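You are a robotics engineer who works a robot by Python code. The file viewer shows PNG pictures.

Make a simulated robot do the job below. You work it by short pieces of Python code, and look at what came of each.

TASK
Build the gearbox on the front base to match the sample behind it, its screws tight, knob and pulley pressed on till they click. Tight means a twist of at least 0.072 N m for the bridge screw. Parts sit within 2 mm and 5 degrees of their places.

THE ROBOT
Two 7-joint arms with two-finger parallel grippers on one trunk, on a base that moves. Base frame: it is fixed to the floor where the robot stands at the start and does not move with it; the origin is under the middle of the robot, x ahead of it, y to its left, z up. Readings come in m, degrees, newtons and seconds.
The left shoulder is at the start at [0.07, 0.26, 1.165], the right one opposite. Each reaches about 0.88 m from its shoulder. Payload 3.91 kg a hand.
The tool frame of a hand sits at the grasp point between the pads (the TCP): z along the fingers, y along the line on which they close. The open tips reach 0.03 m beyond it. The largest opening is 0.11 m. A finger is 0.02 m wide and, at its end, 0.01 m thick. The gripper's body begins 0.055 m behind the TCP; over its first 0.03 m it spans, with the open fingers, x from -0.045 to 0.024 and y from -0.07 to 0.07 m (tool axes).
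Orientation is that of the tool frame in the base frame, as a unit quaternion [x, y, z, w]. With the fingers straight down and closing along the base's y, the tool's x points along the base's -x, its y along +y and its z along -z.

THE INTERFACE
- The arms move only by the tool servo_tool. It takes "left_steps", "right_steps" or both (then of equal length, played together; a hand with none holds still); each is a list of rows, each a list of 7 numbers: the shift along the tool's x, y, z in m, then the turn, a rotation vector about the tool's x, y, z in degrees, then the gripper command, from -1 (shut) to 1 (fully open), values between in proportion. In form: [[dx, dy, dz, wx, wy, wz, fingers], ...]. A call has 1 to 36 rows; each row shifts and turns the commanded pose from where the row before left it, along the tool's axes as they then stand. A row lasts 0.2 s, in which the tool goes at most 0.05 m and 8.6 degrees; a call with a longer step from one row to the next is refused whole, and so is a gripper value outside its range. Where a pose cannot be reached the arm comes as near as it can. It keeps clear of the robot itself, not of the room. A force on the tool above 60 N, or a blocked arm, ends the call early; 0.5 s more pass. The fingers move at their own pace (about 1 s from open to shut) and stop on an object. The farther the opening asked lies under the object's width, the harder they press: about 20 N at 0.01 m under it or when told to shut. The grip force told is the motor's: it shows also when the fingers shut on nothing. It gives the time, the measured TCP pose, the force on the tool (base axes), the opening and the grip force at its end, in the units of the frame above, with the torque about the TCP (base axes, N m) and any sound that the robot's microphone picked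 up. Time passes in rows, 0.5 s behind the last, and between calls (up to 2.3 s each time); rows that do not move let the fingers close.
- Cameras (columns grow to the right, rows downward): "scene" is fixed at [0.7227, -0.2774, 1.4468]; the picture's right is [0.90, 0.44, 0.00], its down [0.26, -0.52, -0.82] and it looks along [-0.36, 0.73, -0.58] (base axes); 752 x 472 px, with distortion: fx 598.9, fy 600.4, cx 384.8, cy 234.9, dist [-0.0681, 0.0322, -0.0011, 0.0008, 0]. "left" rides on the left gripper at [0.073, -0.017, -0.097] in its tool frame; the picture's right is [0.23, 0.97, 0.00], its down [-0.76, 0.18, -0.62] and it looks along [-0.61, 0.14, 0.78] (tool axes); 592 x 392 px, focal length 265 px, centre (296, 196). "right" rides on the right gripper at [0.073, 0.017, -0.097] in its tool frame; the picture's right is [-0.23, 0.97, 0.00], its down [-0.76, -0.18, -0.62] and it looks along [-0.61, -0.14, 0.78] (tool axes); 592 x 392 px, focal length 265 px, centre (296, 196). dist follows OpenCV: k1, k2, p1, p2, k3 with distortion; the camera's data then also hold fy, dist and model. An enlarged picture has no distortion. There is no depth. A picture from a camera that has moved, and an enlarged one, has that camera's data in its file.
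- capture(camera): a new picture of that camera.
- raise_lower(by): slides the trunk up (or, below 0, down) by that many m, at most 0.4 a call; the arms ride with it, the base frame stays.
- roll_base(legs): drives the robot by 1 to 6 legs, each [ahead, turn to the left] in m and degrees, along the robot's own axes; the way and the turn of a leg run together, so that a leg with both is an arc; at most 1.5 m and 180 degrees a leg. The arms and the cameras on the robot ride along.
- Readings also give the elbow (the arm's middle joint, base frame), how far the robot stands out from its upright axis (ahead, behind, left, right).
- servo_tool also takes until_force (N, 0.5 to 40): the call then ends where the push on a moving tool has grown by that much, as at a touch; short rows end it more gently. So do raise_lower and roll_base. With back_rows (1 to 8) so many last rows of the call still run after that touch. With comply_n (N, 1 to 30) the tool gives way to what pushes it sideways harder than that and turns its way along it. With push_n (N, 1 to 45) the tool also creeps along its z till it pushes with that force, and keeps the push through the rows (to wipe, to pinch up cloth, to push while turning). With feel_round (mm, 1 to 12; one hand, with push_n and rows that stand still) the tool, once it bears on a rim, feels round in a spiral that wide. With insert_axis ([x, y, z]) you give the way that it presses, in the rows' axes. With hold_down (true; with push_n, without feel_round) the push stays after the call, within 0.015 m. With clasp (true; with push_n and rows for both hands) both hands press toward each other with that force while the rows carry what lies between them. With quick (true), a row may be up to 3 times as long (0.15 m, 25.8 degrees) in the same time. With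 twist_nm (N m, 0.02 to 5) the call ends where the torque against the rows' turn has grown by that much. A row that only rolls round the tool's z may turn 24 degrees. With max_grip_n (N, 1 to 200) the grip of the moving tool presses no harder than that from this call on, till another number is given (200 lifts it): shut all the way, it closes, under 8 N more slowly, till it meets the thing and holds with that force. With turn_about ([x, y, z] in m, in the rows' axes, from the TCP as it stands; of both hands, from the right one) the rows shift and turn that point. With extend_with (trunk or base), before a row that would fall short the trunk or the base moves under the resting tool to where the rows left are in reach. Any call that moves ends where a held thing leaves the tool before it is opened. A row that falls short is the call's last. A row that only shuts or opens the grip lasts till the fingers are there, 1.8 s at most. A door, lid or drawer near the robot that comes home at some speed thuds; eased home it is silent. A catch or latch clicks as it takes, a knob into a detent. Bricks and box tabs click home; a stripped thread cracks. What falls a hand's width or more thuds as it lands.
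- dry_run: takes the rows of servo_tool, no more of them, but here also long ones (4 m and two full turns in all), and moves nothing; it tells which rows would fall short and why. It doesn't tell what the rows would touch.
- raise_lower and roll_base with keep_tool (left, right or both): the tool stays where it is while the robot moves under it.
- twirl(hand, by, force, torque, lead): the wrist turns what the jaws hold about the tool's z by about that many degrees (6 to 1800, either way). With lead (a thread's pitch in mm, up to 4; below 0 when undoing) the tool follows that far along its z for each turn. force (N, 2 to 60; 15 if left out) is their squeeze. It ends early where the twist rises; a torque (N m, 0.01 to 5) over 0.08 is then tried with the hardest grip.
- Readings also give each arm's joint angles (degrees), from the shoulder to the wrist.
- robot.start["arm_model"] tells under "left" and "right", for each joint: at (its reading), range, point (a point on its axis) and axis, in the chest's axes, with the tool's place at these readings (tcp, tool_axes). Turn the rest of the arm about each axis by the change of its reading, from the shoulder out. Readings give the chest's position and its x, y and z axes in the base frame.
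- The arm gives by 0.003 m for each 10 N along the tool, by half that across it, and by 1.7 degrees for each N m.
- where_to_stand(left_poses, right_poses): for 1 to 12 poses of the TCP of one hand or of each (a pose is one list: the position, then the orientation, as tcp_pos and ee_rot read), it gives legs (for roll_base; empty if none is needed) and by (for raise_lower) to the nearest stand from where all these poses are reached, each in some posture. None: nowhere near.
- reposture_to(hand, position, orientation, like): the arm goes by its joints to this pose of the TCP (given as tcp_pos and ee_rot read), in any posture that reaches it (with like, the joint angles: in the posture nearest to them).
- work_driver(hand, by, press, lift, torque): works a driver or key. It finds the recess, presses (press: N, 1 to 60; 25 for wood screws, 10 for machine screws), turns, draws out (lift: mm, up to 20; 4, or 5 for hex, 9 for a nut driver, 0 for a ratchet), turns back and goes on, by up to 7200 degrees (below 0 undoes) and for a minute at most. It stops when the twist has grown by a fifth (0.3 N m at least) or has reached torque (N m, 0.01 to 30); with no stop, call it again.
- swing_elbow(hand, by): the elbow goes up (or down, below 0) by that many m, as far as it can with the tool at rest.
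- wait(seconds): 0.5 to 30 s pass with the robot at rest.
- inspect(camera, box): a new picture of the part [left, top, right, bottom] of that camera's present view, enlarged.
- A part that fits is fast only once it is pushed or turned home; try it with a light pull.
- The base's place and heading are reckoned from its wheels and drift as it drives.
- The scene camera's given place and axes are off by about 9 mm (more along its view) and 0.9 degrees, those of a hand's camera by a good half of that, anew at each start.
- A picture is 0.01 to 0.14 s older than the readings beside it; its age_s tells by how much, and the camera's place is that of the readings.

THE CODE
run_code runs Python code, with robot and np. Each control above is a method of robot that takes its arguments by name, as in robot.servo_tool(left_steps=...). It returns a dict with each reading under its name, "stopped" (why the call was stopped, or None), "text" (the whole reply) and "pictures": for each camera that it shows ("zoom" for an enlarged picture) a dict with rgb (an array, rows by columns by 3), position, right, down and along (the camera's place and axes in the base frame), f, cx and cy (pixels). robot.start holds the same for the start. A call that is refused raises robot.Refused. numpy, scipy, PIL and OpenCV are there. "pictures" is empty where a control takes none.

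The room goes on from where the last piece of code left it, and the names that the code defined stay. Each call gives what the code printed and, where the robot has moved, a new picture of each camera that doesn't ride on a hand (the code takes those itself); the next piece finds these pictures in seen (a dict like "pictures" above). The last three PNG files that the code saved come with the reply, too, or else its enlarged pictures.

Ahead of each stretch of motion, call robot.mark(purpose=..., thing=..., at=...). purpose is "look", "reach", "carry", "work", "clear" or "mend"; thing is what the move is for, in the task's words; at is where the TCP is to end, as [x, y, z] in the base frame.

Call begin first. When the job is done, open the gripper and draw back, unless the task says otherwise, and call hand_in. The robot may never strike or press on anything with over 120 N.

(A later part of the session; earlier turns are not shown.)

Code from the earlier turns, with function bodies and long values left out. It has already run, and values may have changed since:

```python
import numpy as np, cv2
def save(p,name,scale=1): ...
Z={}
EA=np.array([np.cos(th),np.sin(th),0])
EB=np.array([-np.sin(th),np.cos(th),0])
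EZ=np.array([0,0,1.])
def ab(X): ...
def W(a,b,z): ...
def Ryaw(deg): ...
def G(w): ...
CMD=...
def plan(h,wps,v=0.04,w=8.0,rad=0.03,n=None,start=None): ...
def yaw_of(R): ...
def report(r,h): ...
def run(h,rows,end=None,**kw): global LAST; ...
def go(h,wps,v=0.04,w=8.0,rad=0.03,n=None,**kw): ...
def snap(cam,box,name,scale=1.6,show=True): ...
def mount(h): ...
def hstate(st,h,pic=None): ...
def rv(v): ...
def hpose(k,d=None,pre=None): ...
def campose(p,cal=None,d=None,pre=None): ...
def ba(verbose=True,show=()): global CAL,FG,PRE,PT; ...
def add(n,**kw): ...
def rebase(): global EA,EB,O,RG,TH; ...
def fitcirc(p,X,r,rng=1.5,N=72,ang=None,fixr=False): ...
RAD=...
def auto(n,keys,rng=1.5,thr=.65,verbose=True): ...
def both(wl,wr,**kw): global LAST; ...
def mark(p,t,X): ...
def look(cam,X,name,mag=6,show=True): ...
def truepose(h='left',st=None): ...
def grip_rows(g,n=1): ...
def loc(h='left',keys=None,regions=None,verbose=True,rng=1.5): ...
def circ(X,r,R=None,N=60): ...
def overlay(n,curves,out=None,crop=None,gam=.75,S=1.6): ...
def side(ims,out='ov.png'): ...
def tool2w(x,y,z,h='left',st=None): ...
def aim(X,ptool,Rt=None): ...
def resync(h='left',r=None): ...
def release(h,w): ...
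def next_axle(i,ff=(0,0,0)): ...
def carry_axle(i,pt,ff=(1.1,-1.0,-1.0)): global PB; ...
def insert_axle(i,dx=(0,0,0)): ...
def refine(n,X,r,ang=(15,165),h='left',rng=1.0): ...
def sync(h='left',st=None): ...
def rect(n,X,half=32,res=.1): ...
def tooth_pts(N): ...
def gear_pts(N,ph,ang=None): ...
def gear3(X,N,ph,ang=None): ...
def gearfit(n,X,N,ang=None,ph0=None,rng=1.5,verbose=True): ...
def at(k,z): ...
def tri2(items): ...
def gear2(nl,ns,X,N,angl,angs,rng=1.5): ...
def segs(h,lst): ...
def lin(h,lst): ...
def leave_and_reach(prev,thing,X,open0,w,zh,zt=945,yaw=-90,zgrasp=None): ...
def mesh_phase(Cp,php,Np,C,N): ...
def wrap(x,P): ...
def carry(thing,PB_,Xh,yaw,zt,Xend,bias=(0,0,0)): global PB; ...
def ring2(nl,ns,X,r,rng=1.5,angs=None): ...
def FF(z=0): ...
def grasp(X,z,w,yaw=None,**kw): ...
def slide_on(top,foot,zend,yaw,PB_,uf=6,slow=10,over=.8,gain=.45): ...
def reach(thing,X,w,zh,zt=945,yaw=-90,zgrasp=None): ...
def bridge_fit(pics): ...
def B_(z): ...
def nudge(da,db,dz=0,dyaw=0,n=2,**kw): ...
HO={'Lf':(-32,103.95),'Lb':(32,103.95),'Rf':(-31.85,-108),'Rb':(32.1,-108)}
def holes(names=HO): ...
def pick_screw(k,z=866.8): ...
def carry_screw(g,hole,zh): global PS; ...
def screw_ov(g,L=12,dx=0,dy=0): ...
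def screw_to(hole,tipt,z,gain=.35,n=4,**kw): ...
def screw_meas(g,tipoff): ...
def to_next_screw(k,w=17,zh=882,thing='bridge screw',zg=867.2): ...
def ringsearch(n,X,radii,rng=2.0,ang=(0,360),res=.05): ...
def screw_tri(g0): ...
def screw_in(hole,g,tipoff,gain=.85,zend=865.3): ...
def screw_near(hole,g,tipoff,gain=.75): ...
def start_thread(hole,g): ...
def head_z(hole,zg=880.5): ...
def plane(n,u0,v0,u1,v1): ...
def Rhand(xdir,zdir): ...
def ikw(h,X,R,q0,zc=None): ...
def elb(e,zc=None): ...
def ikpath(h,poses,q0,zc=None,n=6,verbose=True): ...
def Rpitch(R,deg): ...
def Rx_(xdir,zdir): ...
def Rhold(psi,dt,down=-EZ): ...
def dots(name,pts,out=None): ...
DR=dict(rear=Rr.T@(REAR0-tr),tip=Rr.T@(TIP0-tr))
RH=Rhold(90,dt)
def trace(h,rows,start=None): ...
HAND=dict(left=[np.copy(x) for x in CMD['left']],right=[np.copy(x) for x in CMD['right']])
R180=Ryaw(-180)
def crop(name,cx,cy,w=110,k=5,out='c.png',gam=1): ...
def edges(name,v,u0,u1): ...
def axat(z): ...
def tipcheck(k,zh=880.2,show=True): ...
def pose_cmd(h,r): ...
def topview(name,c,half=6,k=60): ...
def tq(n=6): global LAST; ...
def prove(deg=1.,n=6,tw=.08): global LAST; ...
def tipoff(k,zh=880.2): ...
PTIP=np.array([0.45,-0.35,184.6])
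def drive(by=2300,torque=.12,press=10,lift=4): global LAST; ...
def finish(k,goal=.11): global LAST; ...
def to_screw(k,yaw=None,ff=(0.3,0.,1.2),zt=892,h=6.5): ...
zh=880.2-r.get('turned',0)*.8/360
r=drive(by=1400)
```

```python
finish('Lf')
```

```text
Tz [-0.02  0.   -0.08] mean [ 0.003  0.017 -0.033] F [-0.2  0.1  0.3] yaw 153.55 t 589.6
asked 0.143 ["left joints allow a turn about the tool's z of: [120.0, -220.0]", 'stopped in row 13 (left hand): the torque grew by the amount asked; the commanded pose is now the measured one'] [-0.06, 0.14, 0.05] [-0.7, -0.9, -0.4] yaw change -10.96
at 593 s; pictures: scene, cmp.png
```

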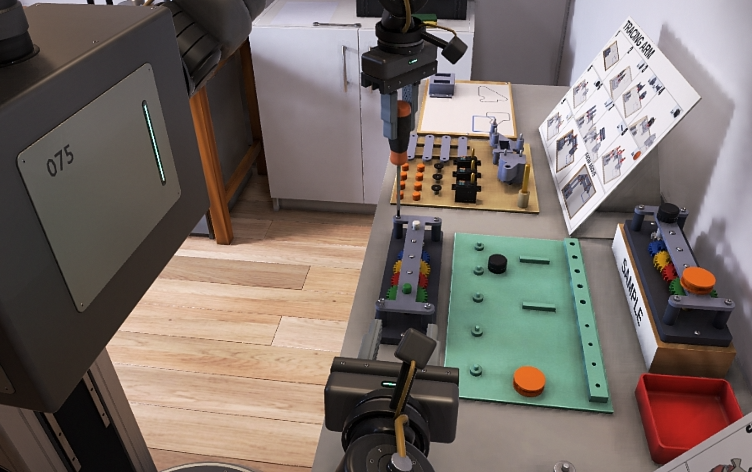

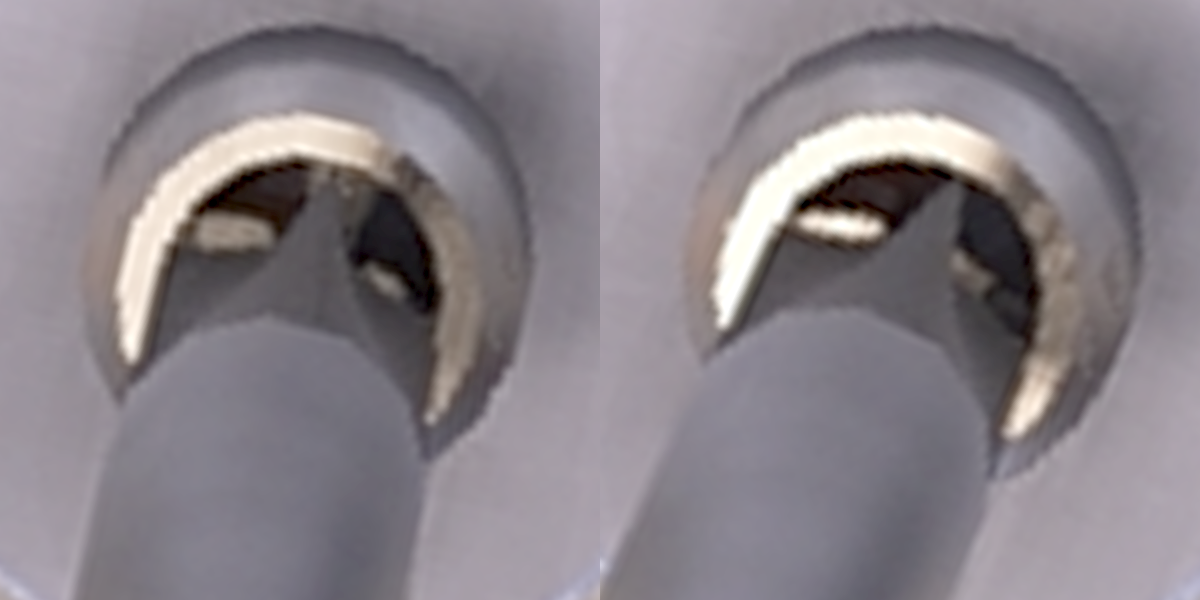

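```python
to_screw('Rf',yaw=-150,ff=(0.,0.,1.2))
tipcheck('Rf'); d=tipoff('Rf')
```

```text
14 every row is in reach [(-31.2, 104.7, 882.5), (-31.2, 101.8, 888.0), (-31.2, 90.8, 893.4), (-31.2, 73.7, 893.5)]
t=596.0 left ab=[ -32.6 -107.  1070.8] cmd=[ -32.1 -108.5 1072.5] rot err(a,b,z)=[ 0.02 -0.23 -0.07] F(a,b,z)=[ 0.4  0.5 -1.5] T=[0.02, 0.01, 0.01] w=28.8 gf=19.6 stop=None q=[135.1, 24.0, -108.8, 134.5, -61.0, 29.2, 54.6]
   > left joints allow a turn about the tool's z of: [220.0, -110.0]
true [ -32.59 -106.97 1070.8 ] - cmd [-0.52  1.56 -1.7 ] rot [ 0.02 -0.23 -0.07]
tip by pose [ -31.64 -106.37  886.2 ] off [0.21 1.63 6.  ]
T0 crop origin 512 299 x 4
T1 crop origin 403 235 x 5
screw seen at [ -31.97 -107.09  880.2 ] 1.0 1.86 tip - screw [-0.12 -0.    5.41]
model tip px T1 [465.9 302.3] T0 [601.8 386.9]
at 596 s; pictures: scene, T1.png, c0.png, c1.png
```

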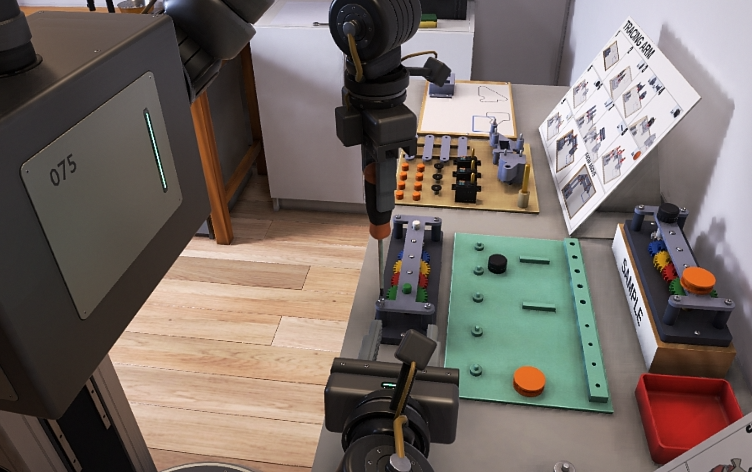

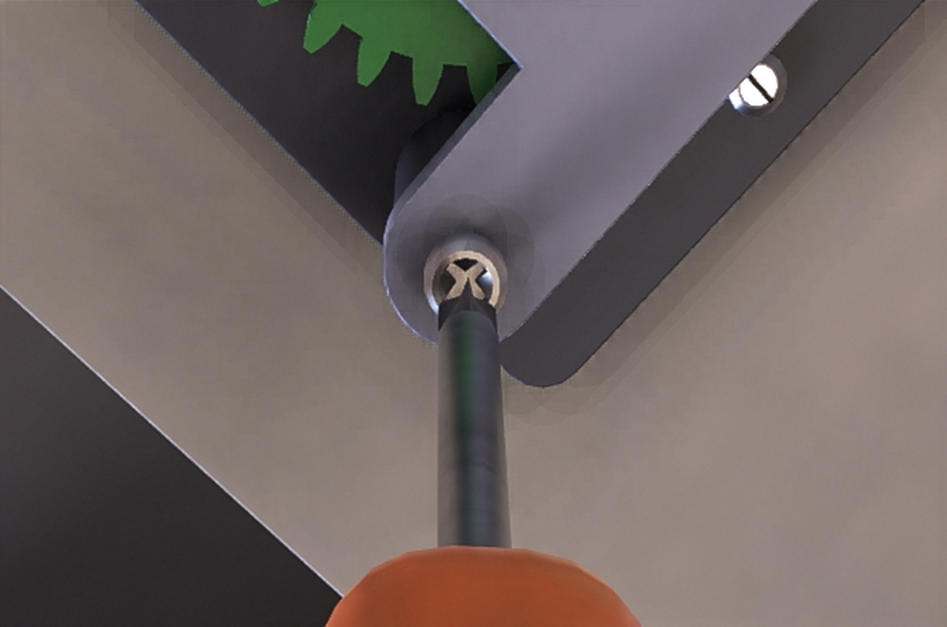

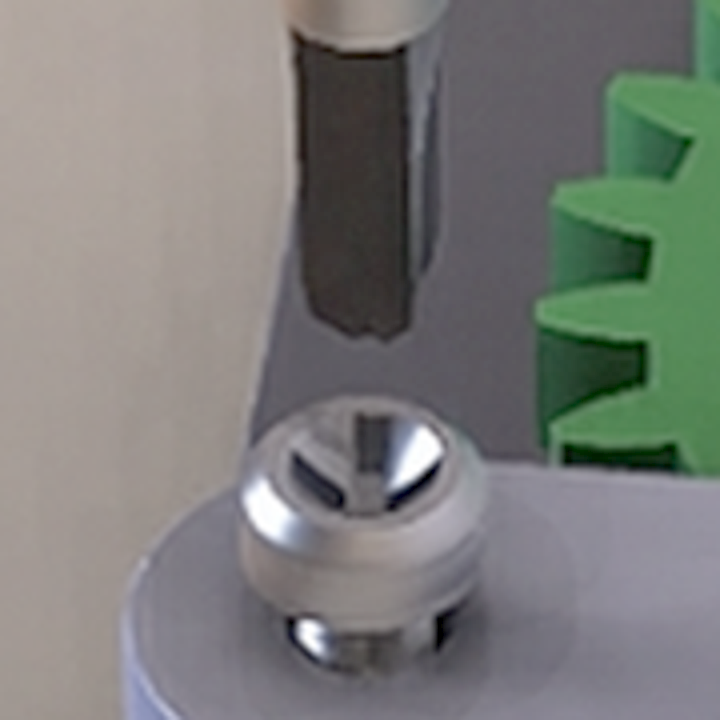

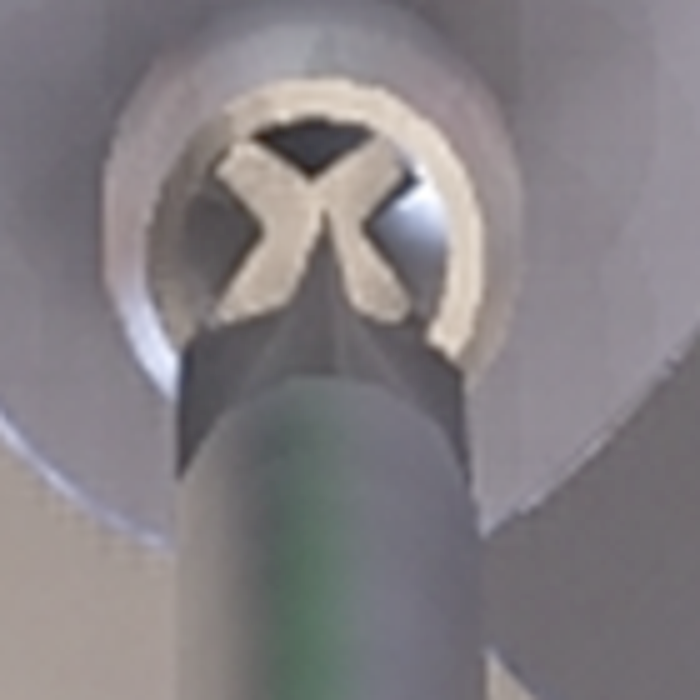

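```python
mark('work','bridge screw',CMD['left'][0]-EZ*.012)
r=drive()
zh=880.25-r.get('turned',0)*.8/360
tipcheck('Rf',zh); head_z('Rf',zh); print('expected',zh)
```

```text
['time: 650.1', 'left_tcp_pos: [0.4415, 0.2657, 1.0654]', 'left_ee_rot: [-0.423, 0.906, 0.003, 0.004]', 'left_contact_force: [-0.3, -0.5, -1.0]', 'left_ft_torque: [0.01, -0.02, 0.01]', 'left_gripper_width: 0.0288', 'left_grip_force: 19.7', 'left_joint angles: [125.1, 25.4, -95.4, 134.7, -74.2, 28.9, -123.9]', 'left_elbow: [0.3718, 0.495, 1.3671]', 'turned: 648.0']
true [ -31.86 -107.32 1065.4 ] - cmd [0. 0. 0.] rot [0. 0. 0.]
tip by pose [ -30.72 -106.6   880.8 ] off [1.13 1.4  1.99]
T0 crop origin 512 306 x 4
T1 crop origin 401 233 x 5
Rf head top z 878.74 side 0.19 score 1.38
expected 878.81
at 650 s; pictures: scene, T1.png, c0.png, c1.png
```

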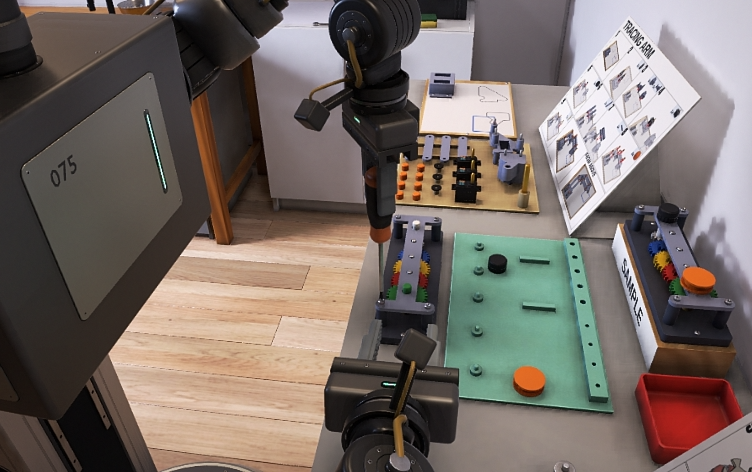

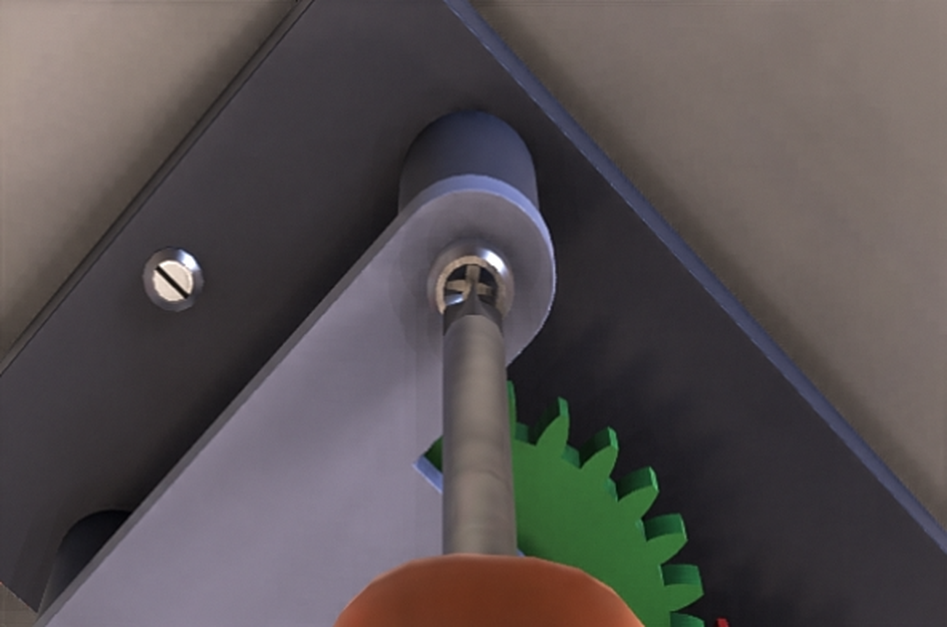

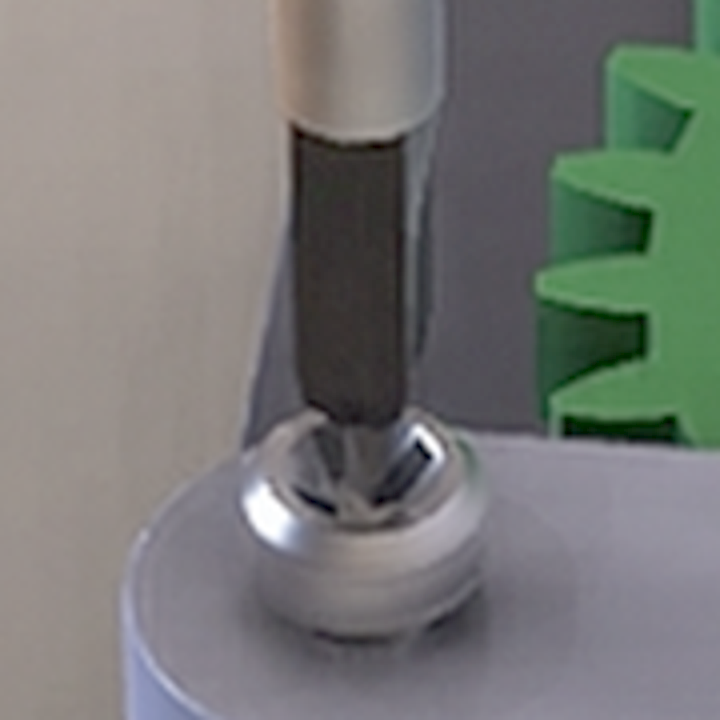

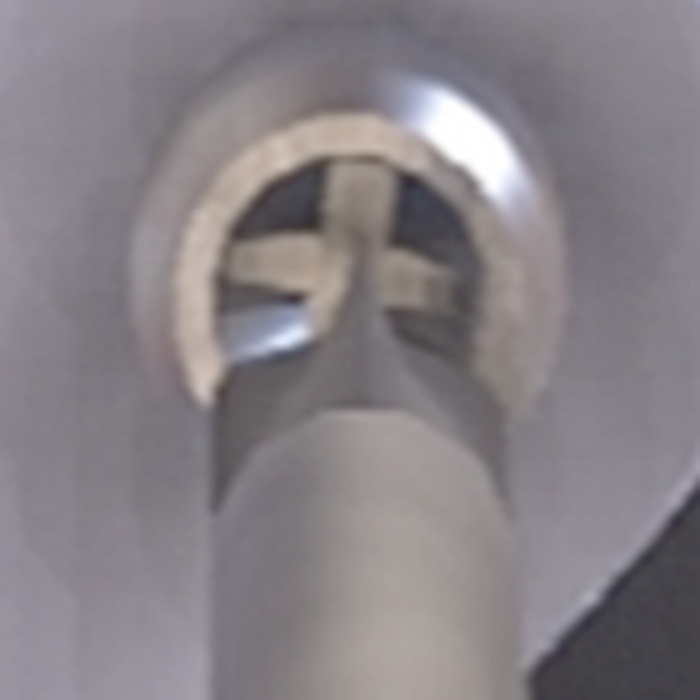

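```python
r=drive(by=1500)
zh=max(876.7,878.75-r.get('turned',0)*.8/360)
tipcheck('Rf',zh); head_z('Rf',zh)
```

```text
['time: 700.6', 'left_tcp_pos: [0.4404, 0.2661, 1.0637]', 'left_ee_rot: [-0.573, 0.819, -0.001, 0.004]', 'left_contact_force: [0.6, -0.7, -0.3]', 'left_ft_torque: [-0.01, 0.0, 0.01]', 'left_gripper_width: 0.0288', 'left_grip_force: 19.6', 'left_joint angles: [122.8, 25.9, -92.4, 134.9, -76.9, 28.7, -104.1]', 'left_elbow: [0.3717, 0.4996, 1.3548]', 'turned: 913.0']
true [ -32.77 -106.58 1063.7 ] - cmd [0. 0. 0.] rot [0. 0. 0.]
tip by pose [ -31.26 -107.1   879.11] off [0.59 0.9  2.38]
T0 crop origin 512 317 x 4
T1 crop origin 404 227 x 5
Rf head top z 876.81 side 0.06 score 1.46
at 701 s; pictures: scene, T1.png, c0.png, c1.png
```

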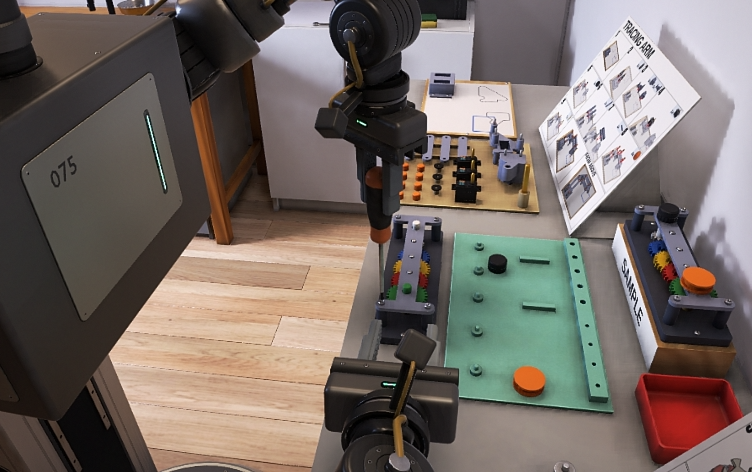

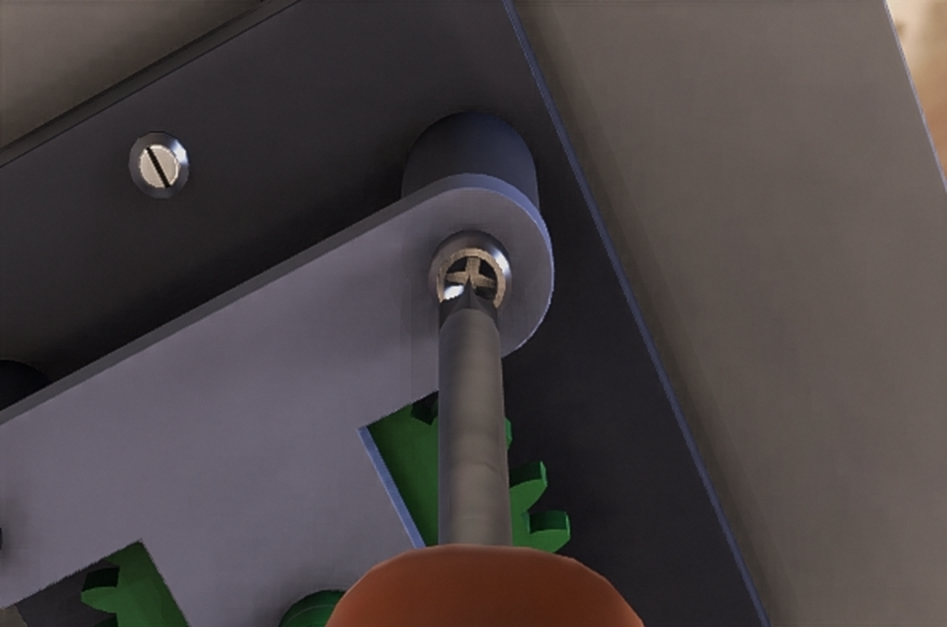

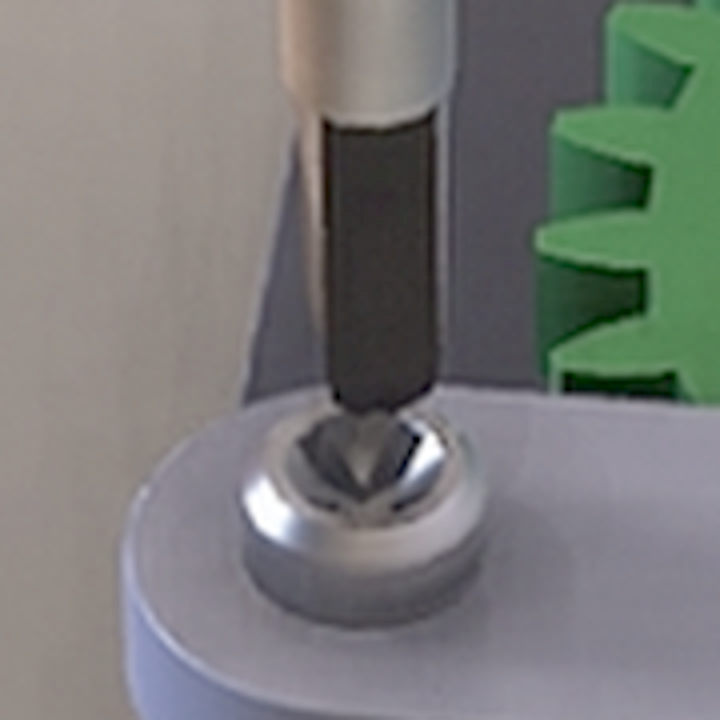

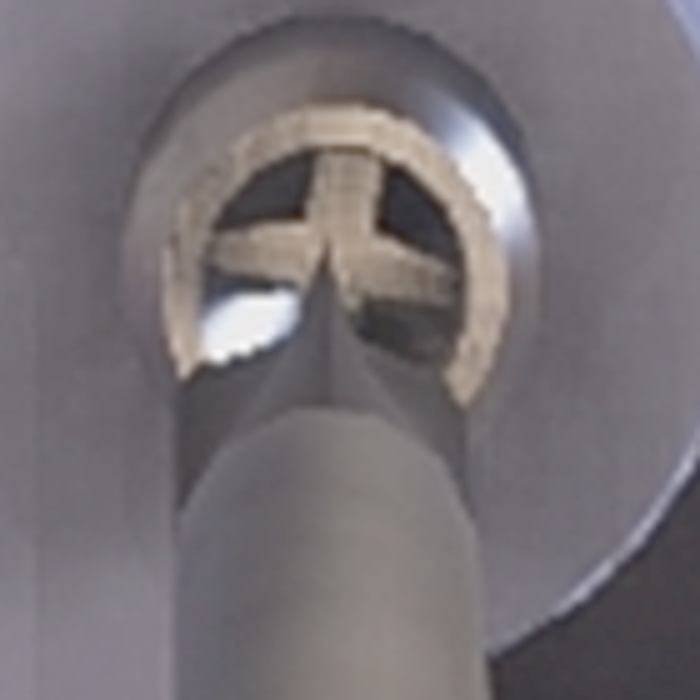

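```python
r=drive(by=400)
tipcheck('Rf',876.7); head_z('Rf',876.7)
```

```text
['time: 707.4', 'left_tcp_pos: [0.4427, 0.2653, 1.0587]', 'left_ee_rot: [0.998, -0.065, -0.003, 0.0]', 'left_contact_force: [-0.1, 0.4, -0.1]', 'left_ft_torque: [0.02, 0.03, 0.01]', 'left_gripper_width: 0.0288', 'left_grip_force: 19.8', 'left_joint angles: [125.1, 25.3, -97.3, 134.7, -72.5, 28.1, -1.4]', 'left_elbow: [0.3702, 0.4933, 1.3665]', 'turned: 74.0', 'stopped: the twist has grown']
true [ -30.86 -108.09 1058.7 ] - cmd [0. 0. 0.] rot [0. 0. 0.]
tip by pose [ -31.32 -107.55  874.1 ] off [ 0.53  0.45 -2.6 ]
T0 crop origin 512 317 x 4
T1 crop origin 403 226 x 5
Rf head top z 876.77 side 0.04 score 1.8
at 707 s; pictures: scene, T1.png, c0.png, c1.png
```

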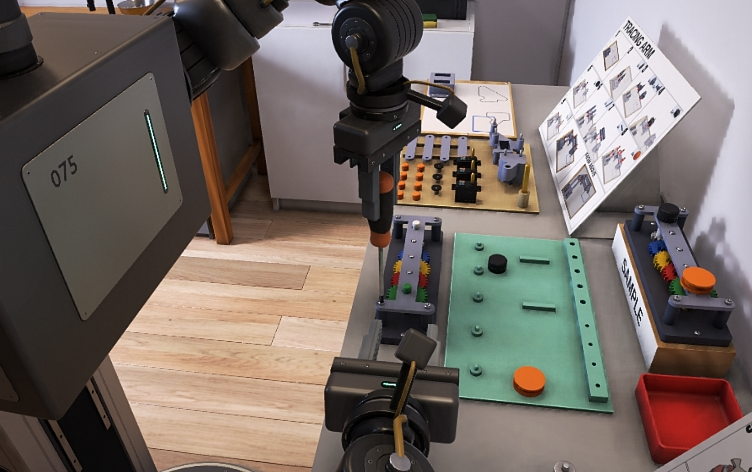

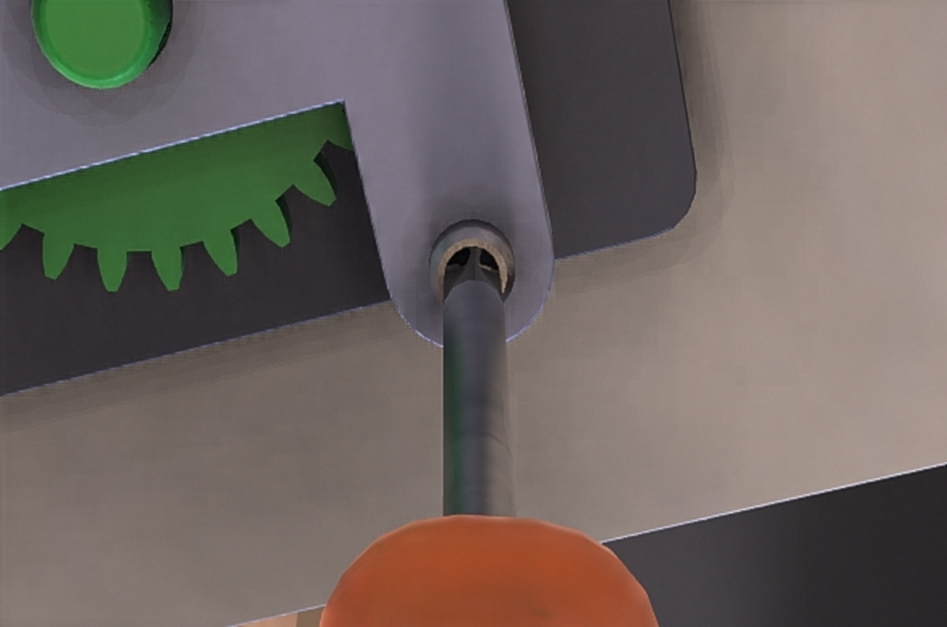

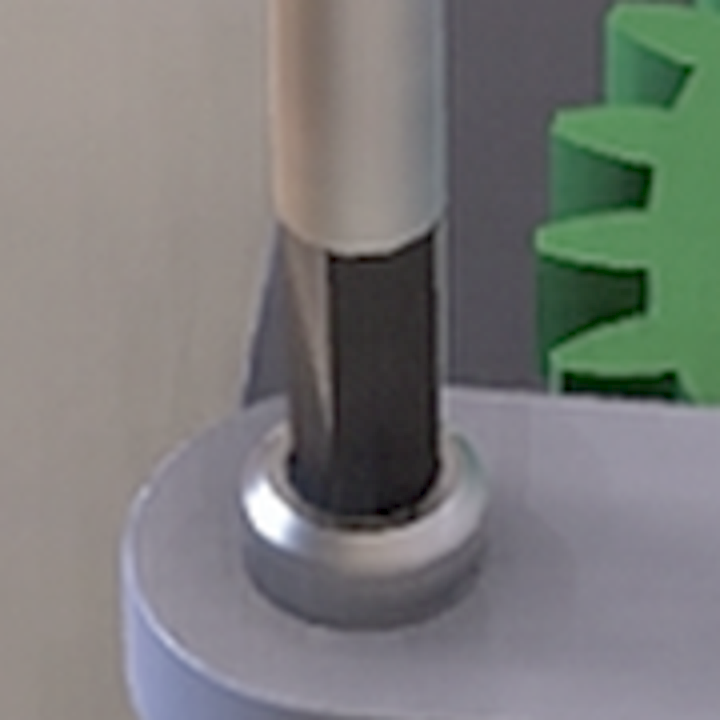

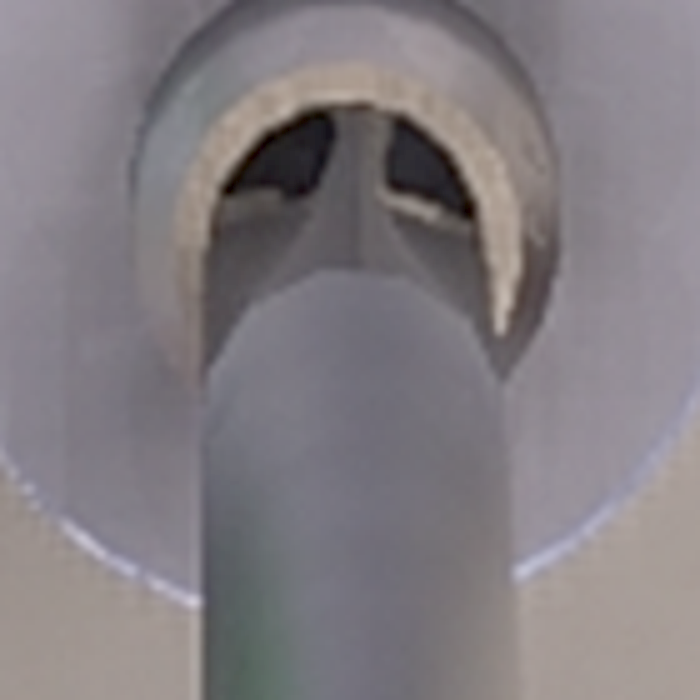

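```python
finish('Rf')
```

```text
Tz [ 0.03 -0.02  0.03] mean [0.01  0.023 0.013] F [ 0.1 -0.1  0.1] yaw 153.55 t 708.9
asked 0.11 ["left joints allow a turn about the tool's z of: [160.0, -180.0]", 'stopped in row 11 (left hand): the torque grew by the amount asked; the commanded pose is now the measured one'] [-0.05, 0.02, 0.0] [0.2, -0.1, -0.2] yaw change -7.95
at 712 s; pictures: scene, cmp.png
```

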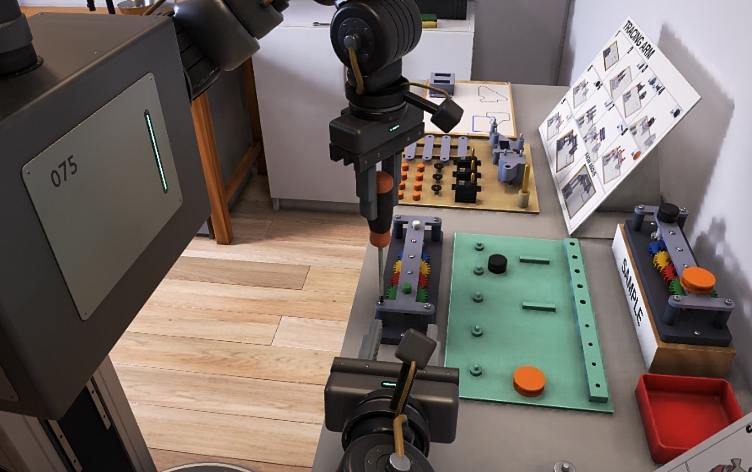

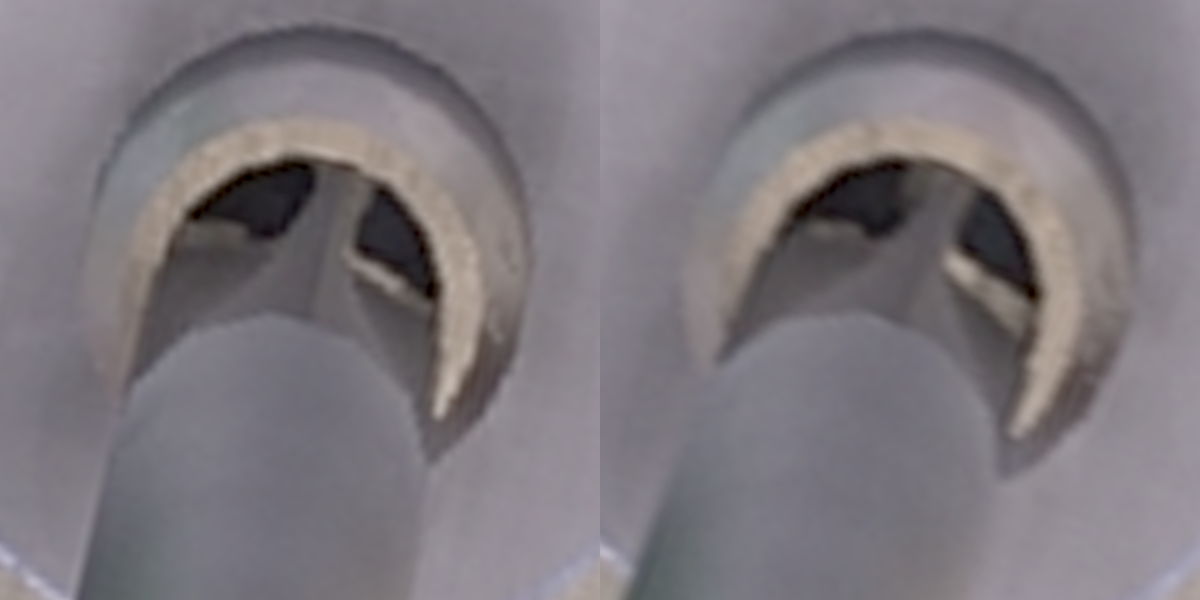

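```python
p,R,g=CMD['left']
XL=HAND['left'][0].copy()
mark('carry','screwdriver',XL)
r0,e0=lin('left',[(p+EZ*.008,R,1)])
wl=[(p+EZ*.026+(.002*EA-.004*EB),R),(XL,R180)]
XR=HAND['right'][0]+(-1.0*EA)/1000
wr=[(XR-RH[:,2]*.05,RH,G(46))]
rl,el=plan('left',wl,v=.022,w=8,rad=.015,start=e0); n=len(rl); rl=r0+rl
rr,er=plan('right',wr,n=n-2); rr=grip_rows(G(46),3)+rr
print([tuple(x) for x in np.array([ab(pp+RR@PTIP/1000).round(0) for pp,RR in trace('left',rl)]).tolist()])
print(robot.dry_run(left_steps=rl,right_steps=rr)['text'])
r=robot.servo_tool(left_steps=rl,right_steps=rr); LAST=r; CMD['left']=el; CMD['right']=er; report(r,'left'); report(r,'right')
Rl,tl=truepose('left'); Rr,tr=truepose('right')
tip=tl+Rl@PTIP/1000; rear=tl+Rl@np.array([-.6,.1,-20.6])/1000; ax=(tip-rear)/np.linalg.norm(tip-rear)
print('tip',ab(tip).round(1),'rear',ab(rear).round(1))
look('right',rear+ax*.1,'H8',mag=2); dots('H8',[rear+ax*s/1000 for s in [60,80,94,103,150,189,205]]+[rear+ax*.094+EA*.0137*k for k in(-1,1)])
look('left',tool2w(0,0,0,'right'),'H9',mag=2); dots('H9',[tool2w(x,y,z,'right') for x in (-10,10) for y in (-23,23) for z in (25,0)])
```

```text
[(-31.0, -108.0, 882.0), (-30.0, -109.0, 888.0), (-26.0, -115.0, 899.0), (-19.0, -126.0, 900.0), (-8.0, -142.0, 901.0), (2.0, -158.0, 901.0), (13.0, -174.0, 902.0), (24.0, -191.0, 902.0), (31.0, -202.0, 902.0), (34.0, -207.0, 902.0)]
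every row is in reach
t=714.2 left ab=[  32.1 -205.8 1086.8] cmd=[  34.  -207.4 1087. ] rot err(a,b,z)=[-0.    0.   -0.11] F(a,b,z)=[-0.3 -0.3 -1. ] T=[-0.01, -0.02, 0.02] w=28.8 gf=19.9 stop=None q=[128.2, 9.7, -104.1, 109.6, -69.9, 32.9, 14.2]
   > left joints allow a turn about the tool's z of: [190.0, -160.0]
   > right joints allow a turn about the tool's z of: [280.0, -70.0]
t=714.2 right ab=[  31.6 -273.2 1035.4] cmd=[  31.  -273.9 1036.6] rot err(a,b,z)=[0.06 0.13 0.03] F(a,b,z)=[ 0.6 -0.2  0.2] T=[0.0, -0.03, -0.02] w=45.9 gf=0.0 stop=None q=[69.8, 40.9, -75.7, 120.2, -22.8, 11.9, -105.4]
   > left joints allow a turn about the tool's z of: [190.0, -160.0]
   > right joints allow a turn about the tool's z of: [280.0, -70.0]
true [  32.06 -205.79 1086.8 ] - cmd [-1.94  1.61 -0.2 ] rot [-0.    0.   -0.11]
true [  31.59 -273.21 1035.4 ] - cmd [ 0.57  0.72 -1.2 ] rot [0.06 0.13 0.03]
tip [  32.5 -205.4  902.2] rear [  31.5 -205.9 1107.4]
at 714 s; pictures: scene, H8.png, H9.png
```

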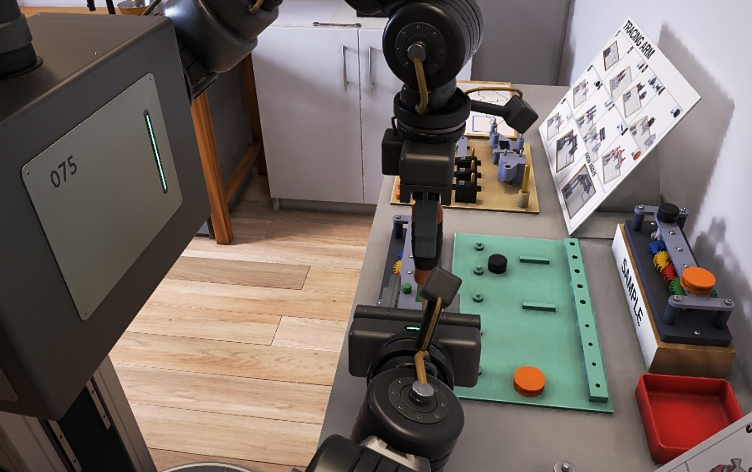

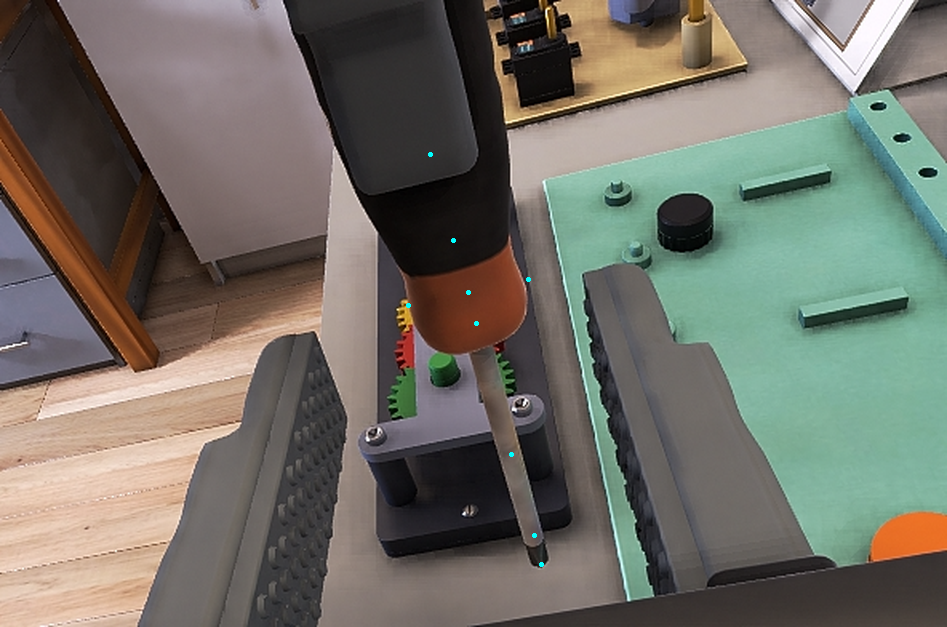

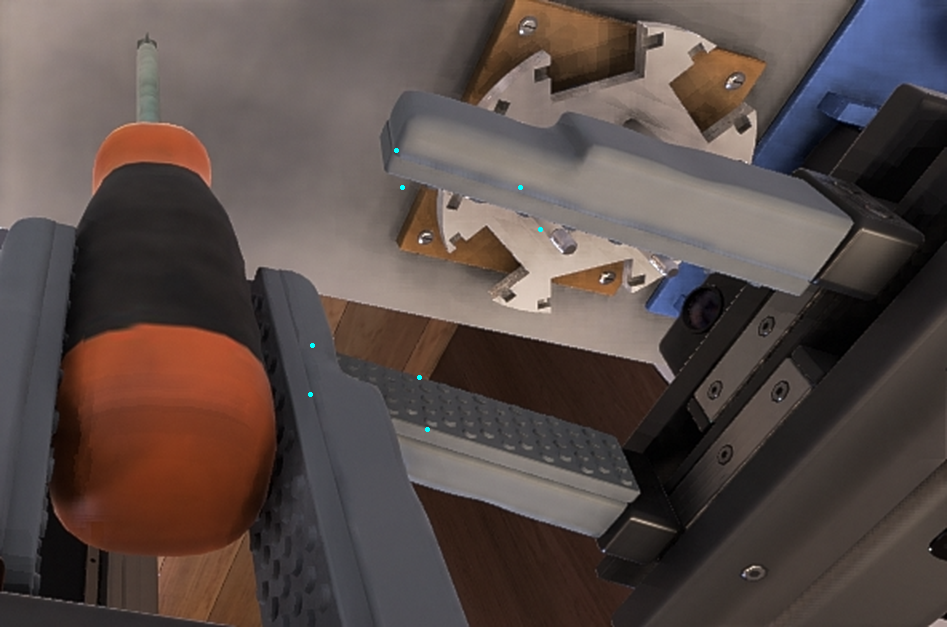

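```python
XR=rear-RH@DR['rear']-(0.5*EA+0.3*EB-0.6*EZ)/1000; print(ab(XR).round(1))
mark('reach','screwdriver',XR)
go('right',[(XR,RH,G(42))],v=.016)
CMD['right'][2]=-1.; r=run('right',grip_rows(-1),max_grip_n=200); report(r,'left')
Rl,tl=truepose('left'); Rr,tr=truepose('right')
tip=tl+Rl@PTIP/1000; rear=tl+Rl@np.array([-.6,.1,-20.6])/1000
print('in right tool: rear',(Rr.T@(rear-tr)*1000).round(1),'tip',(Rr.T@(tip-tr)*1000).round(1),DR)
snap('right',None,'H10')
```

```text
[  31.  -226.1 1027. ]
t=715.8 right ab=[  31.5 -225.  1027.5] cmd=[  31.  -226.1 1027. ] rot err(a,b,z)=[0.01 0.2  0.09] F(a,b,z)=[ 1.1 -0.3 -0.8] T=[-0.03, -0.01, 0.02] w=42.6 gf=0.0 stop=None q=[69.0, 33.6, -76.6, 118.0, -22.8, 6.5, -106.0]
   > right joints allow a turn about the tool's z of: [280.0, -70.0]
t=716.8 right ab=[  31.7 -225.1 1027. ] cmd=[  31.  -226.1 1027. ] rot err(a,b,z)=[-0.05  0.16  0.14] F(a,b,z)=[-1.5 -0.2  0.3] T=[0.0, -0.04, -0.01] w=26.8 gf=20.0 stop=None q=[69.0, 33.6, -76.6, 117.9, -22.8, 6.6, -106.1]
   > left_mean force: [0.85, 0.31, -1.19]
   > right_mean force: [-1.13, -0.21, 0.17]
   > right joints allow a turn about the tool's z of: [280.0, -70.0]
t=716.8 left ab=[  32.2 -205.6 1087.1] cmd=[  34.  -207.4 1087. ] rot err(a,b,z)=[-0.    0.   -0.11] F(a,b,z)=[ 2.1  0.5 -0.9] T=[-0.01, -0.08, 0.01] w=28.8 gf=19.7 stop=None q=[128.3, 9.7, -104.0, 109.7, -69.9, 32.9, 14.3]
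   > left_mean force: [0.85, 0.31, -1.19]
   > right_mean force: [-1.13, -0.21, 0.17]
   > right joints allow a turn about the tool's z of: [280.0, -70.0]
true [  32.22 -205.64 1087.1 ] - cmd [-1.78  1.76  0.1 ] rot [-0.    0.   -0.11]
true [  31.65 -225.11 1027.  ] - cmd [ 0.67  0.94 -0.05] rot [-0.05  0.16  0.14]
in right tool: rear [82.9 -0.4  3.5] tip [-118.4    1.7   43.3] {'rear': array([ 0.0833, -0.0002,  0.004 ]), 'tip': array([-0.1182,  0.0003,  0.0433])}
at 717 s; pictures: scene, H10.png
```

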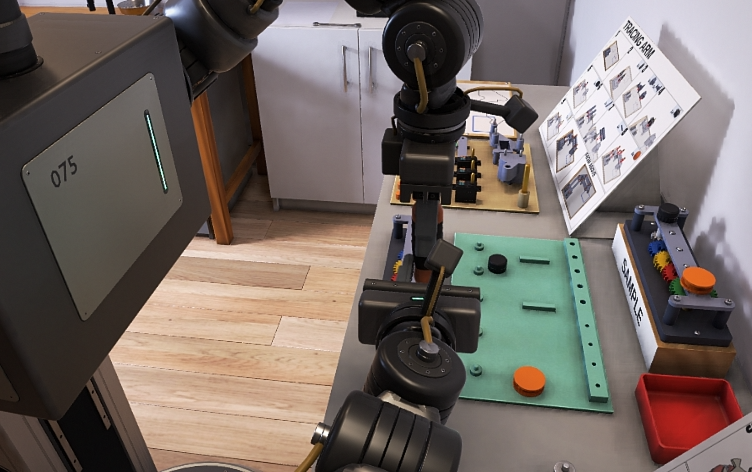

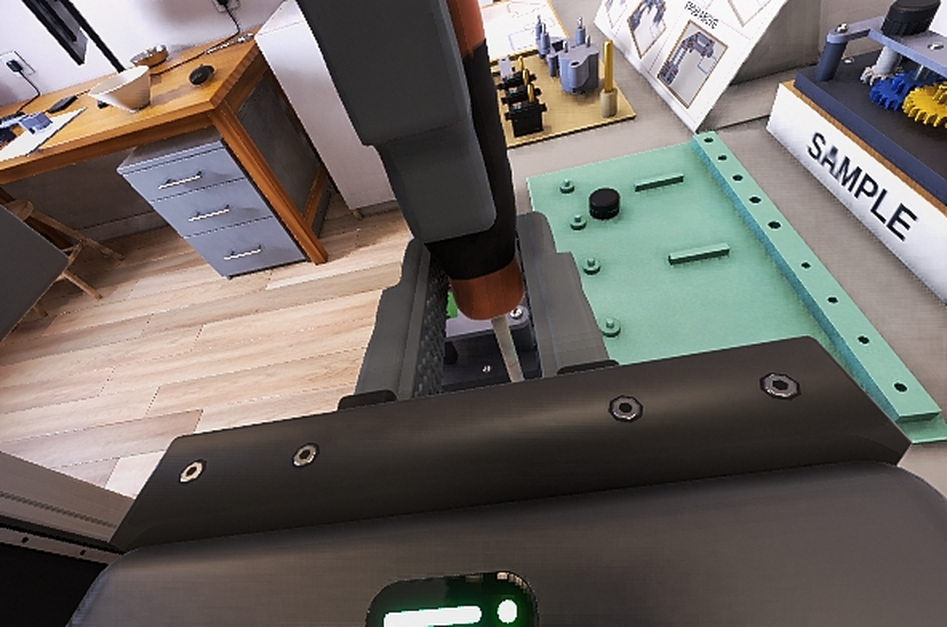

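```python
look('scene',PT['knob'],'K0',mag=6,show=False); save(Z['K0'],'K0.png',1.6)
snap('scene',[620,190,745,268],'K1'); snap('scene',[635,245,750,317],'K2')
print({k:v for k,v in RAD.items() if k in('knob','pulley')})
```

```text
{'pulley': 20}
at 717 s; pictures: K0.png, K1.png, K2.png
```

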